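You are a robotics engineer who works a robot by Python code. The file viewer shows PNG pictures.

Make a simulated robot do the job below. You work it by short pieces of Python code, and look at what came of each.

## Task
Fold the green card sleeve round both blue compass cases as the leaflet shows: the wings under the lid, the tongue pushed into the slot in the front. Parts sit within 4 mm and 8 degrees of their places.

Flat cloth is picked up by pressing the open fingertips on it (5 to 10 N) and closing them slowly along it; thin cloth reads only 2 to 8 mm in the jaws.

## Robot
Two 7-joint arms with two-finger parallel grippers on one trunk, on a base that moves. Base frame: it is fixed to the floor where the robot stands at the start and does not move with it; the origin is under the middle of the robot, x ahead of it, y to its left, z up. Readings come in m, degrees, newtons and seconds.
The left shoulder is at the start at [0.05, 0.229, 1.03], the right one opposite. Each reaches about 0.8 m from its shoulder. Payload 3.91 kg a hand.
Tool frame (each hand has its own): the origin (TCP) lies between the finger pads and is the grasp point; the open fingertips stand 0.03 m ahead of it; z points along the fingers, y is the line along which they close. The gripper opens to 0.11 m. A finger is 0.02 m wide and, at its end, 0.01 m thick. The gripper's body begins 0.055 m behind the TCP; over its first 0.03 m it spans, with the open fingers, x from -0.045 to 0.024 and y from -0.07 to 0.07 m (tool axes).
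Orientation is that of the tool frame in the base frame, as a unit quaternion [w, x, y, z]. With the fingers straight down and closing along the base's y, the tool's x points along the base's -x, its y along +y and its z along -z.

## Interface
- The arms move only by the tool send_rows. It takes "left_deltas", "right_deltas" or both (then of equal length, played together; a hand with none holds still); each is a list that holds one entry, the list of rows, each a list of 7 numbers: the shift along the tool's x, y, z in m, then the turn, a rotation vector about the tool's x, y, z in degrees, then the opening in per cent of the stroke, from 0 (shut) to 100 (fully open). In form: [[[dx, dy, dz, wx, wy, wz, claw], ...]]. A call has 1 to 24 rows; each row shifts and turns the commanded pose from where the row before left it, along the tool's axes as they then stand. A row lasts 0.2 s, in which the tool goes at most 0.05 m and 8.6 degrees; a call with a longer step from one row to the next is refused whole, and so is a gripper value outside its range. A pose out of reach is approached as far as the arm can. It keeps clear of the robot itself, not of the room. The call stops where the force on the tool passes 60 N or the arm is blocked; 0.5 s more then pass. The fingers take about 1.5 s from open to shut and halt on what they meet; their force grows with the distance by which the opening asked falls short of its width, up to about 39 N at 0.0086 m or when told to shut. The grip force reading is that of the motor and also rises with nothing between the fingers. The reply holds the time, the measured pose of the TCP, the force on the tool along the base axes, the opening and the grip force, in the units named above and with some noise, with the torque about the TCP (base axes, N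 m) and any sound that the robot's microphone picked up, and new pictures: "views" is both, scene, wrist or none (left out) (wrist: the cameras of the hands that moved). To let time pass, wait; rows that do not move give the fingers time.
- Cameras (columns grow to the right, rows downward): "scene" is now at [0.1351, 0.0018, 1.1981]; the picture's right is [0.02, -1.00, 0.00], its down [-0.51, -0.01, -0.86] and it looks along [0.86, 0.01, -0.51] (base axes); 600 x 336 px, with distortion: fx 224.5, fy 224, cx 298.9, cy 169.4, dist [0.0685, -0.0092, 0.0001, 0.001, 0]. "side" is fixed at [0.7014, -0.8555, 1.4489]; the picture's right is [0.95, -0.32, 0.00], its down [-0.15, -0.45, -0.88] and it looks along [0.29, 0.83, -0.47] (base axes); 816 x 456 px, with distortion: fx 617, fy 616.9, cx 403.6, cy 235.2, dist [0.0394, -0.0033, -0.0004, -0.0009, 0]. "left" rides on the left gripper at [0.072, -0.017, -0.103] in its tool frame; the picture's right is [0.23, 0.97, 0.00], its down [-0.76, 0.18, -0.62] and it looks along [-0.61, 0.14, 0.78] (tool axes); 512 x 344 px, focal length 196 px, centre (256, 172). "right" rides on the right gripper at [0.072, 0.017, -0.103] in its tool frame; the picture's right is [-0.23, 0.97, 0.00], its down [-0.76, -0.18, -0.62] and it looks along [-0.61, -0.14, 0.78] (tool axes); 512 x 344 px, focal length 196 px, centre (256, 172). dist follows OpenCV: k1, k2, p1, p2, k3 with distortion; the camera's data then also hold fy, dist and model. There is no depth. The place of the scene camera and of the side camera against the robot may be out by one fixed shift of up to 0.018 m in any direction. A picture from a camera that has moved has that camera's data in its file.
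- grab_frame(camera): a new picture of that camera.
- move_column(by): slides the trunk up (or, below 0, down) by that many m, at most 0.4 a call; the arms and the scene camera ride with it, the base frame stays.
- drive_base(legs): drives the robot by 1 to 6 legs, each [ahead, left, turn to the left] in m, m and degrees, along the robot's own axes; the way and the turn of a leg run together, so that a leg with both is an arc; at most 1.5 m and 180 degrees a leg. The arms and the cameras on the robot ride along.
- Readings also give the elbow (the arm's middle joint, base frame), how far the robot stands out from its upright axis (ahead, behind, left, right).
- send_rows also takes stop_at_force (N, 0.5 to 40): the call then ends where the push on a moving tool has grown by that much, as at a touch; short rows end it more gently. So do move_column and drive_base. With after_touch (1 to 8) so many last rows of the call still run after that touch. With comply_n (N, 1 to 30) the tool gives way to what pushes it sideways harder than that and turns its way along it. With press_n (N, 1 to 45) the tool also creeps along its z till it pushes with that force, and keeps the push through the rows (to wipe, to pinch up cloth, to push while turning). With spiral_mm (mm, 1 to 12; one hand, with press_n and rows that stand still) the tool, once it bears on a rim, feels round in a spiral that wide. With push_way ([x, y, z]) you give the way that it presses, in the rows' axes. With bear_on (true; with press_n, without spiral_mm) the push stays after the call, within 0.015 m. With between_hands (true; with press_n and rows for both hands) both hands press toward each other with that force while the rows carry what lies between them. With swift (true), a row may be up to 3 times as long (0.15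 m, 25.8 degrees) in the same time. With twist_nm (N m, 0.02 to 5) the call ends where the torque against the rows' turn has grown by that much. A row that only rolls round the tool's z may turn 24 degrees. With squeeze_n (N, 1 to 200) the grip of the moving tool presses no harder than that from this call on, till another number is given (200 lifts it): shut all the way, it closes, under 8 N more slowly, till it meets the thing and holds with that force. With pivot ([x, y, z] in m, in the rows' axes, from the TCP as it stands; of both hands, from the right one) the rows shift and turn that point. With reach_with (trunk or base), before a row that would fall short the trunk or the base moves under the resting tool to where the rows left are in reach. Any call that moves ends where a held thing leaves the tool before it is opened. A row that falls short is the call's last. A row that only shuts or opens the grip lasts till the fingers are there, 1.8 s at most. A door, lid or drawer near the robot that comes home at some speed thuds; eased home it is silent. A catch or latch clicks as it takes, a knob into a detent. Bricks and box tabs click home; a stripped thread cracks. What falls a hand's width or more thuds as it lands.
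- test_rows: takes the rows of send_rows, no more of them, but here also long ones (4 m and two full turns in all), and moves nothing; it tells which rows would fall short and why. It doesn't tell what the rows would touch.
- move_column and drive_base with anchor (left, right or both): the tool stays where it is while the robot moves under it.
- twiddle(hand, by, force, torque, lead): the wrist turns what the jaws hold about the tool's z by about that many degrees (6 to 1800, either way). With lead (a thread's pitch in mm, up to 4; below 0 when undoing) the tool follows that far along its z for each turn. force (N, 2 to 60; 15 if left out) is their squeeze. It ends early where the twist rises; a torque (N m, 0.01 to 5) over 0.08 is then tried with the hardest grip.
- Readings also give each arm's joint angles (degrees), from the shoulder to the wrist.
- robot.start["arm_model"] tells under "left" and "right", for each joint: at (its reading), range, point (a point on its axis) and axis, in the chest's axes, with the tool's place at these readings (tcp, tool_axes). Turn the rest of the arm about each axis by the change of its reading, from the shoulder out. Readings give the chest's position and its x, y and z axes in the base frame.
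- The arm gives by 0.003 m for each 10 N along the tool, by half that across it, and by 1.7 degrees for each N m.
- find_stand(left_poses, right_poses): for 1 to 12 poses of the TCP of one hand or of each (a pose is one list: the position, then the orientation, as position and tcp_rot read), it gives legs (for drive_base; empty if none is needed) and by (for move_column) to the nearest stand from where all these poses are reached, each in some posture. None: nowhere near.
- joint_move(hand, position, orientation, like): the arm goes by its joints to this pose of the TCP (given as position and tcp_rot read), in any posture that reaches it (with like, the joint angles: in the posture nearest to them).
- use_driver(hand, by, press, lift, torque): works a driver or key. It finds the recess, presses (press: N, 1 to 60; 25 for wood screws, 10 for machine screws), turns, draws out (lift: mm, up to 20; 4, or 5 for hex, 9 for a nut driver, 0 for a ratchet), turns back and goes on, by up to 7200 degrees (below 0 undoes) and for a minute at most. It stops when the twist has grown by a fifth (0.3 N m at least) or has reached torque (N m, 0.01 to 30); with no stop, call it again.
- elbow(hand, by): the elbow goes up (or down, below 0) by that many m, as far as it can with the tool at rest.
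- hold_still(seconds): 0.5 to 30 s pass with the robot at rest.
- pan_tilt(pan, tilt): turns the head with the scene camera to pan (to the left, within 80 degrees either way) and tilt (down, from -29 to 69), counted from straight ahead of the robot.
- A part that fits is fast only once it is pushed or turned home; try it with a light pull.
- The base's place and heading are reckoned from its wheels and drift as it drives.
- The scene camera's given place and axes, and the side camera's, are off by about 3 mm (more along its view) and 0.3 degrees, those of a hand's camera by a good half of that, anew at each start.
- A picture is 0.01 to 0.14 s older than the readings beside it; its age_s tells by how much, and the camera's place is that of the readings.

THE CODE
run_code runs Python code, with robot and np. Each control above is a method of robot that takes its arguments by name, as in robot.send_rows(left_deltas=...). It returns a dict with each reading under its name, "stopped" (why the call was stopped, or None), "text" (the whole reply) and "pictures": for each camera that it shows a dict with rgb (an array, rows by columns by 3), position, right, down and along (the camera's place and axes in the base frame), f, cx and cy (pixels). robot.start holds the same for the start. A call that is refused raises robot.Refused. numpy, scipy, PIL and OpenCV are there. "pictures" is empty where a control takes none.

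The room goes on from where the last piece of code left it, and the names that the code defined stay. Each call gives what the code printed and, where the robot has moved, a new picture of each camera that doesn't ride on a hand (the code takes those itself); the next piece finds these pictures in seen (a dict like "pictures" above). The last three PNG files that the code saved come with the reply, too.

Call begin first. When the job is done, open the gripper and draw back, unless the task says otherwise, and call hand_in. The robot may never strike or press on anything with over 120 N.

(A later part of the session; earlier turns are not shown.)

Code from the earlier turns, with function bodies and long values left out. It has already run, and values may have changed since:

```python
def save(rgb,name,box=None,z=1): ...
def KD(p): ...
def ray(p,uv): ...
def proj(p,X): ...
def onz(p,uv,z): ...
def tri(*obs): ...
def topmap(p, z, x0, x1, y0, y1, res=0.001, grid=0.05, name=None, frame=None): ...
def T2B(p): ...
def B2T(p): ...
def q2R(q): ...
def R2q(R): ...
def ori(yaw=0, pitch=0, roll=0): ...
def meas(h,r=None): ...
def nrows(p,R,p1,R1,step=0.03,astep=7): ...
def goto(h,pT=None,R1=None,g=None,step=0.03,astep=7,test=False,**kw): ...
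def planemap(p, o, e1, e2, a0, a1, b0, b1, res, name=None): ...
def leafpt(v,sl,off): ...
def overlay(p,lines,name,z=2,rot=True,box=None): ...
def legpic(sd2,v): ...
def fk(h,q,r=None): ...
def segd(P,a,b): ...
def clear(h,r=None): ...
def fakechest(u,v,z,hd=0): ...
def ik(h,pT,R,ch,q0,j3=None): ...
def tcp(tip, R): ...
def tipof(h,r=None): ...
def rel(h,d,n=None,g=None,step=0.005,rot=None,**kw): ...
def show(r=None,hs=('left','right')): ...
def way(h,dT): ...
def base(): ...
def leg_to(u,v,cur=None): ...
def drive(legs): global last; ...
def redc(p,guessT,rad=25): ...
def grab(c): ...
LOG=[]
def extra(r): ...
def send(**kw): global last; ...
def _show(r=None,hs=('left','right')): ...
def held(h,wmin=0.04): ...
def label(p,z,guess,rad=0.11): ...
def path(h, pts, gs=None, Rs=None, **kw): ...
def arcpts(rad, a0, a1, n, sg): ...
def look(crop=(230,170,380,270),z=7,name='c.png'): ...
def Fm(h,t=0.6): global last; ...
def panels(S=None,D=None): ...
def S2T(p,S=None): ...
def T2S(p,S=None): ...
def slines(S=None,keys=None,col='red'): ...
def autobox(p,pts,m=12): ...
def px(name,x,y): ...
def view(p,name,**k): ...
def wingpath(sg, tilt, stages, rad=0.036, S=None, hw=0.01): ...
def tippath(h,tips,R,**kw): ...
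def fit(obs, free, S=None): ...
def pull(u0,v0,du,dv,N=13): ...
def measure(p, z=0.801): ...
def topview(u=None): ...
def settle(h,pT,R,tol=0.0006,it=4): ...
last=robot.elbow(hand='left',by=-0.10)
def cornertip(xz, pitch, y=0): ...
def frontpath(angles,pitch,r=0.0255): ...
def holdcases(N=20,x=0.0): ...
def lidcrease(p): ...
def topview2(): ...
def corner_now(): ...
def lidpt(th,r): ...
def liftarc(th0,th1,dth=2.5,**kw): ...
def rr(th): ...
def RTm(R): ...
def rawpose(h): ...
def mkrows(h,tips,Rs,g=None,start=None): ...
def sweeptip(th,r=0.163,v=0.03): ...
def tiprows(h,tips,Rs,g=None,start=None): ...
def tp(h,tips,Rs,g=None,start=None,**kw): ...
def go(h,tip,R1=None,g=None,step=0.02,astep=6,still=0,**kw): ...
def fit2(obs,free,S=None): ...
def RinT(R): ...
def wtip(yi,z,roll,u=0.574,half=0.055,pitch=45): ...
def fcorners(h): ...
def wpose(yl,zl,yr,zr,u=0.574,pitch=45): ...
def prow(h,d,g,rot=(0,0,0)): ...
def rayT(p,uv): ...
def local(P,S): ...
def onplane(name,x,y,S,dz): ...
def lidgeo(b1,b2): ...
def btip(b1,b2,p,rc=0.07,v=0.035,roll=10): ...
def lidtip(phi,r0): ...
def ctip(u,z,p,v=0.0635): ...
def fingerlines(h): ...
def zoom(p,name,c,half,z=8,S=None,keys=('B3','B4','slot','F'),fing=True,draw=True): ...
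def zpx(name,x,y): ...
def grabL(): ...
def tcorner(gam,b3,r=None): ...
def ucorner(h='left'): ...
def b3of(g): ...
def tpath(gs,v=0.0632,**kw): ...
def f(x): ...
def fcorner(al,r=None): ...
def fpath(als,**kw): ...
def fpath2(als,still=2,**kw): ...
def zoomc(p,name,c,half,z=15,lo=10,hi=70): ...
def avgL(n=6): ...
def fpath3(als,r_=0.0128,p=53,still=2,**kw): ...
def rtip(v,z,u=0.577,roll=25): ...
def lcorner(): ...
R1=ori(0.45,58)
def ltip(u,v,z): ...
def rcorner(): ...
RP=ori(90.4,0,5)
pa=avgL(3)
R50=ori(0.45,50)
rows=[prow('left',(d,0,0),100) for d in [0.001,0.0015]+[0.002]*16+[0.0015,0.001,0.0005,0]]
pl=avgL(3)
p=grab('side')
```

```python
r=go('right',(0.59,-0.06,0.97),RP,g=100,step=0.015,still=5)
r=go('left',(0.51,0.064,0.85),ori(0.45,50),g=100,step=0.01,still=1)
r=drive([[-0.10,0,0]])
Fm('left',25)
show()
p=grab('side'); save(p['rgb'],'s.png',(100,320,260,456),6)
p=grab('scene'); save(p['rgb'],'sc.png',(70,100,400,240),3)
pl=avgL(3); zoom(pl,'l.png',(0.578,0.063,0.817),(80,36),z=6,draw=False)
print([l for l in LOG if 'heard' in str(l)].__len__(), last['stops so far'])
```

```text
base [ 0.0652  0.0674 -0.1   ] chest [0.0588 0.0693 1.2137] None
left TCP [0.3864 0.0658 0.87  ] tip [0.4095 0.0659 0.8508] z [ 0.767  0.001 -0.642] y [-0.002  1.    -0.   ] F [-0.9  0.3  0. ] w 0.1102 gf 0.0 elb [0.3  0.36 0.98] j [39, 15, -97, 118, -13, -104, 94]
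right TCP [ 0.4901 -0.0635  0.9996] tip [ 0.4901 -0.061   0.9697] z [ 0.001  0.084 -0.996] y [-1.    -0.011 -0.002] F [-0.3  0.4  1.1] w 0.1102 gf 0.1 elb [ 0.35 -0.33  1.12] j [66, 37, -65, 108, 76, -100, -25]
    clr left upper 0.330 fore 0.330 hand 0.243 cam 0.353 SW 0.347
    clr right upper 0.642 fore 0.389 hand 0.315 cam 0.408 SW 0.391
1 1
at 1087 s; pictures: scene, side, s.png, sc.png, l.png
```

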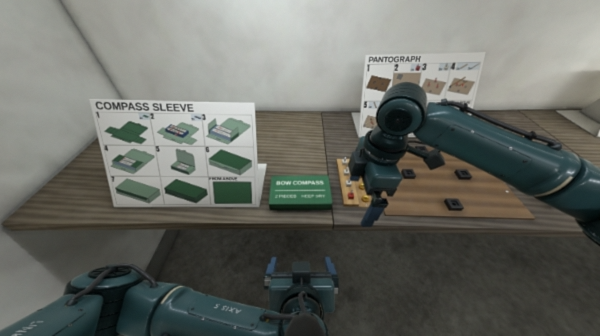

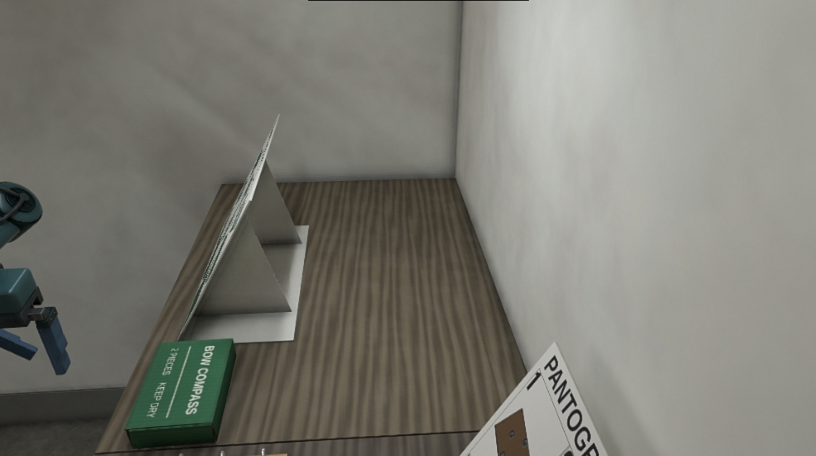

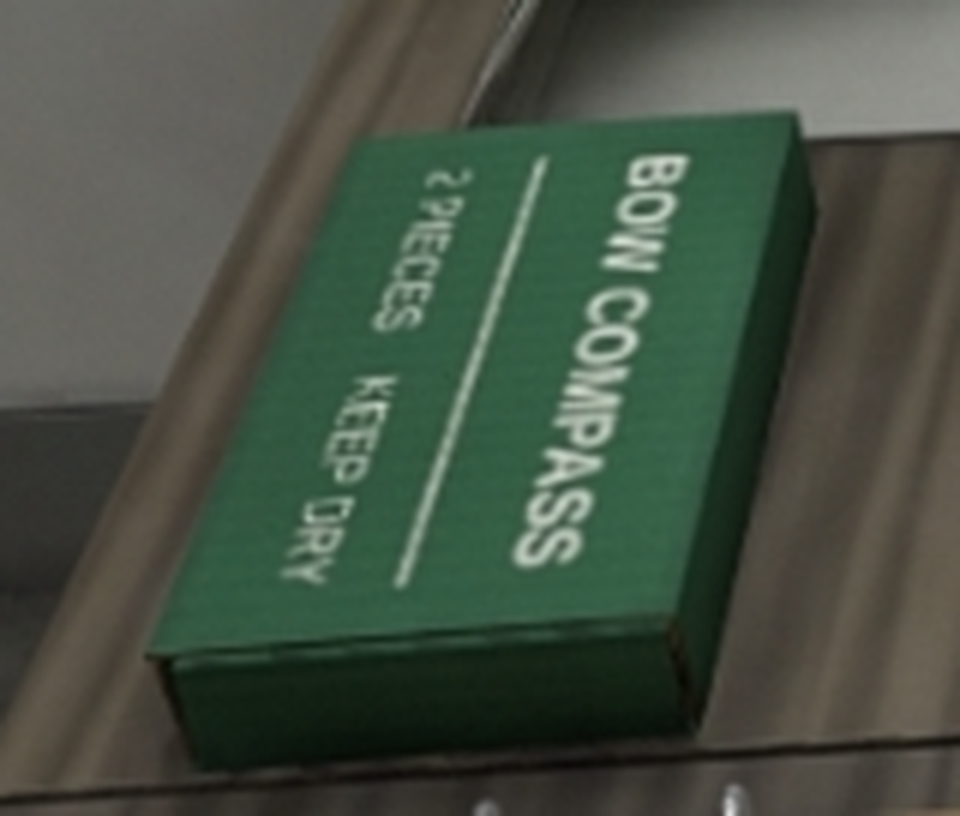

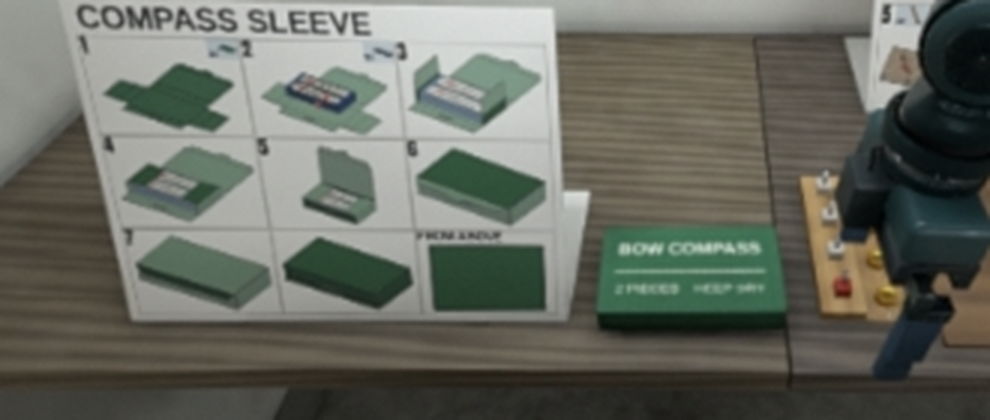

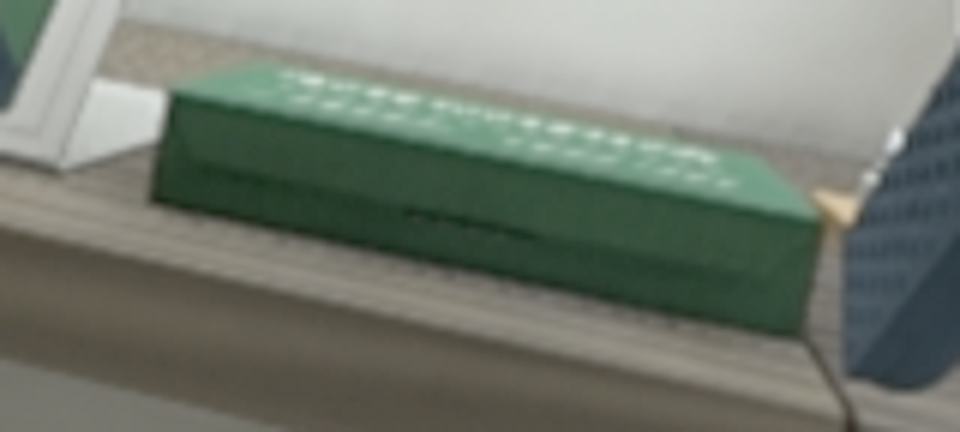

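Request:
hand_in()

```text
Handed in.
```

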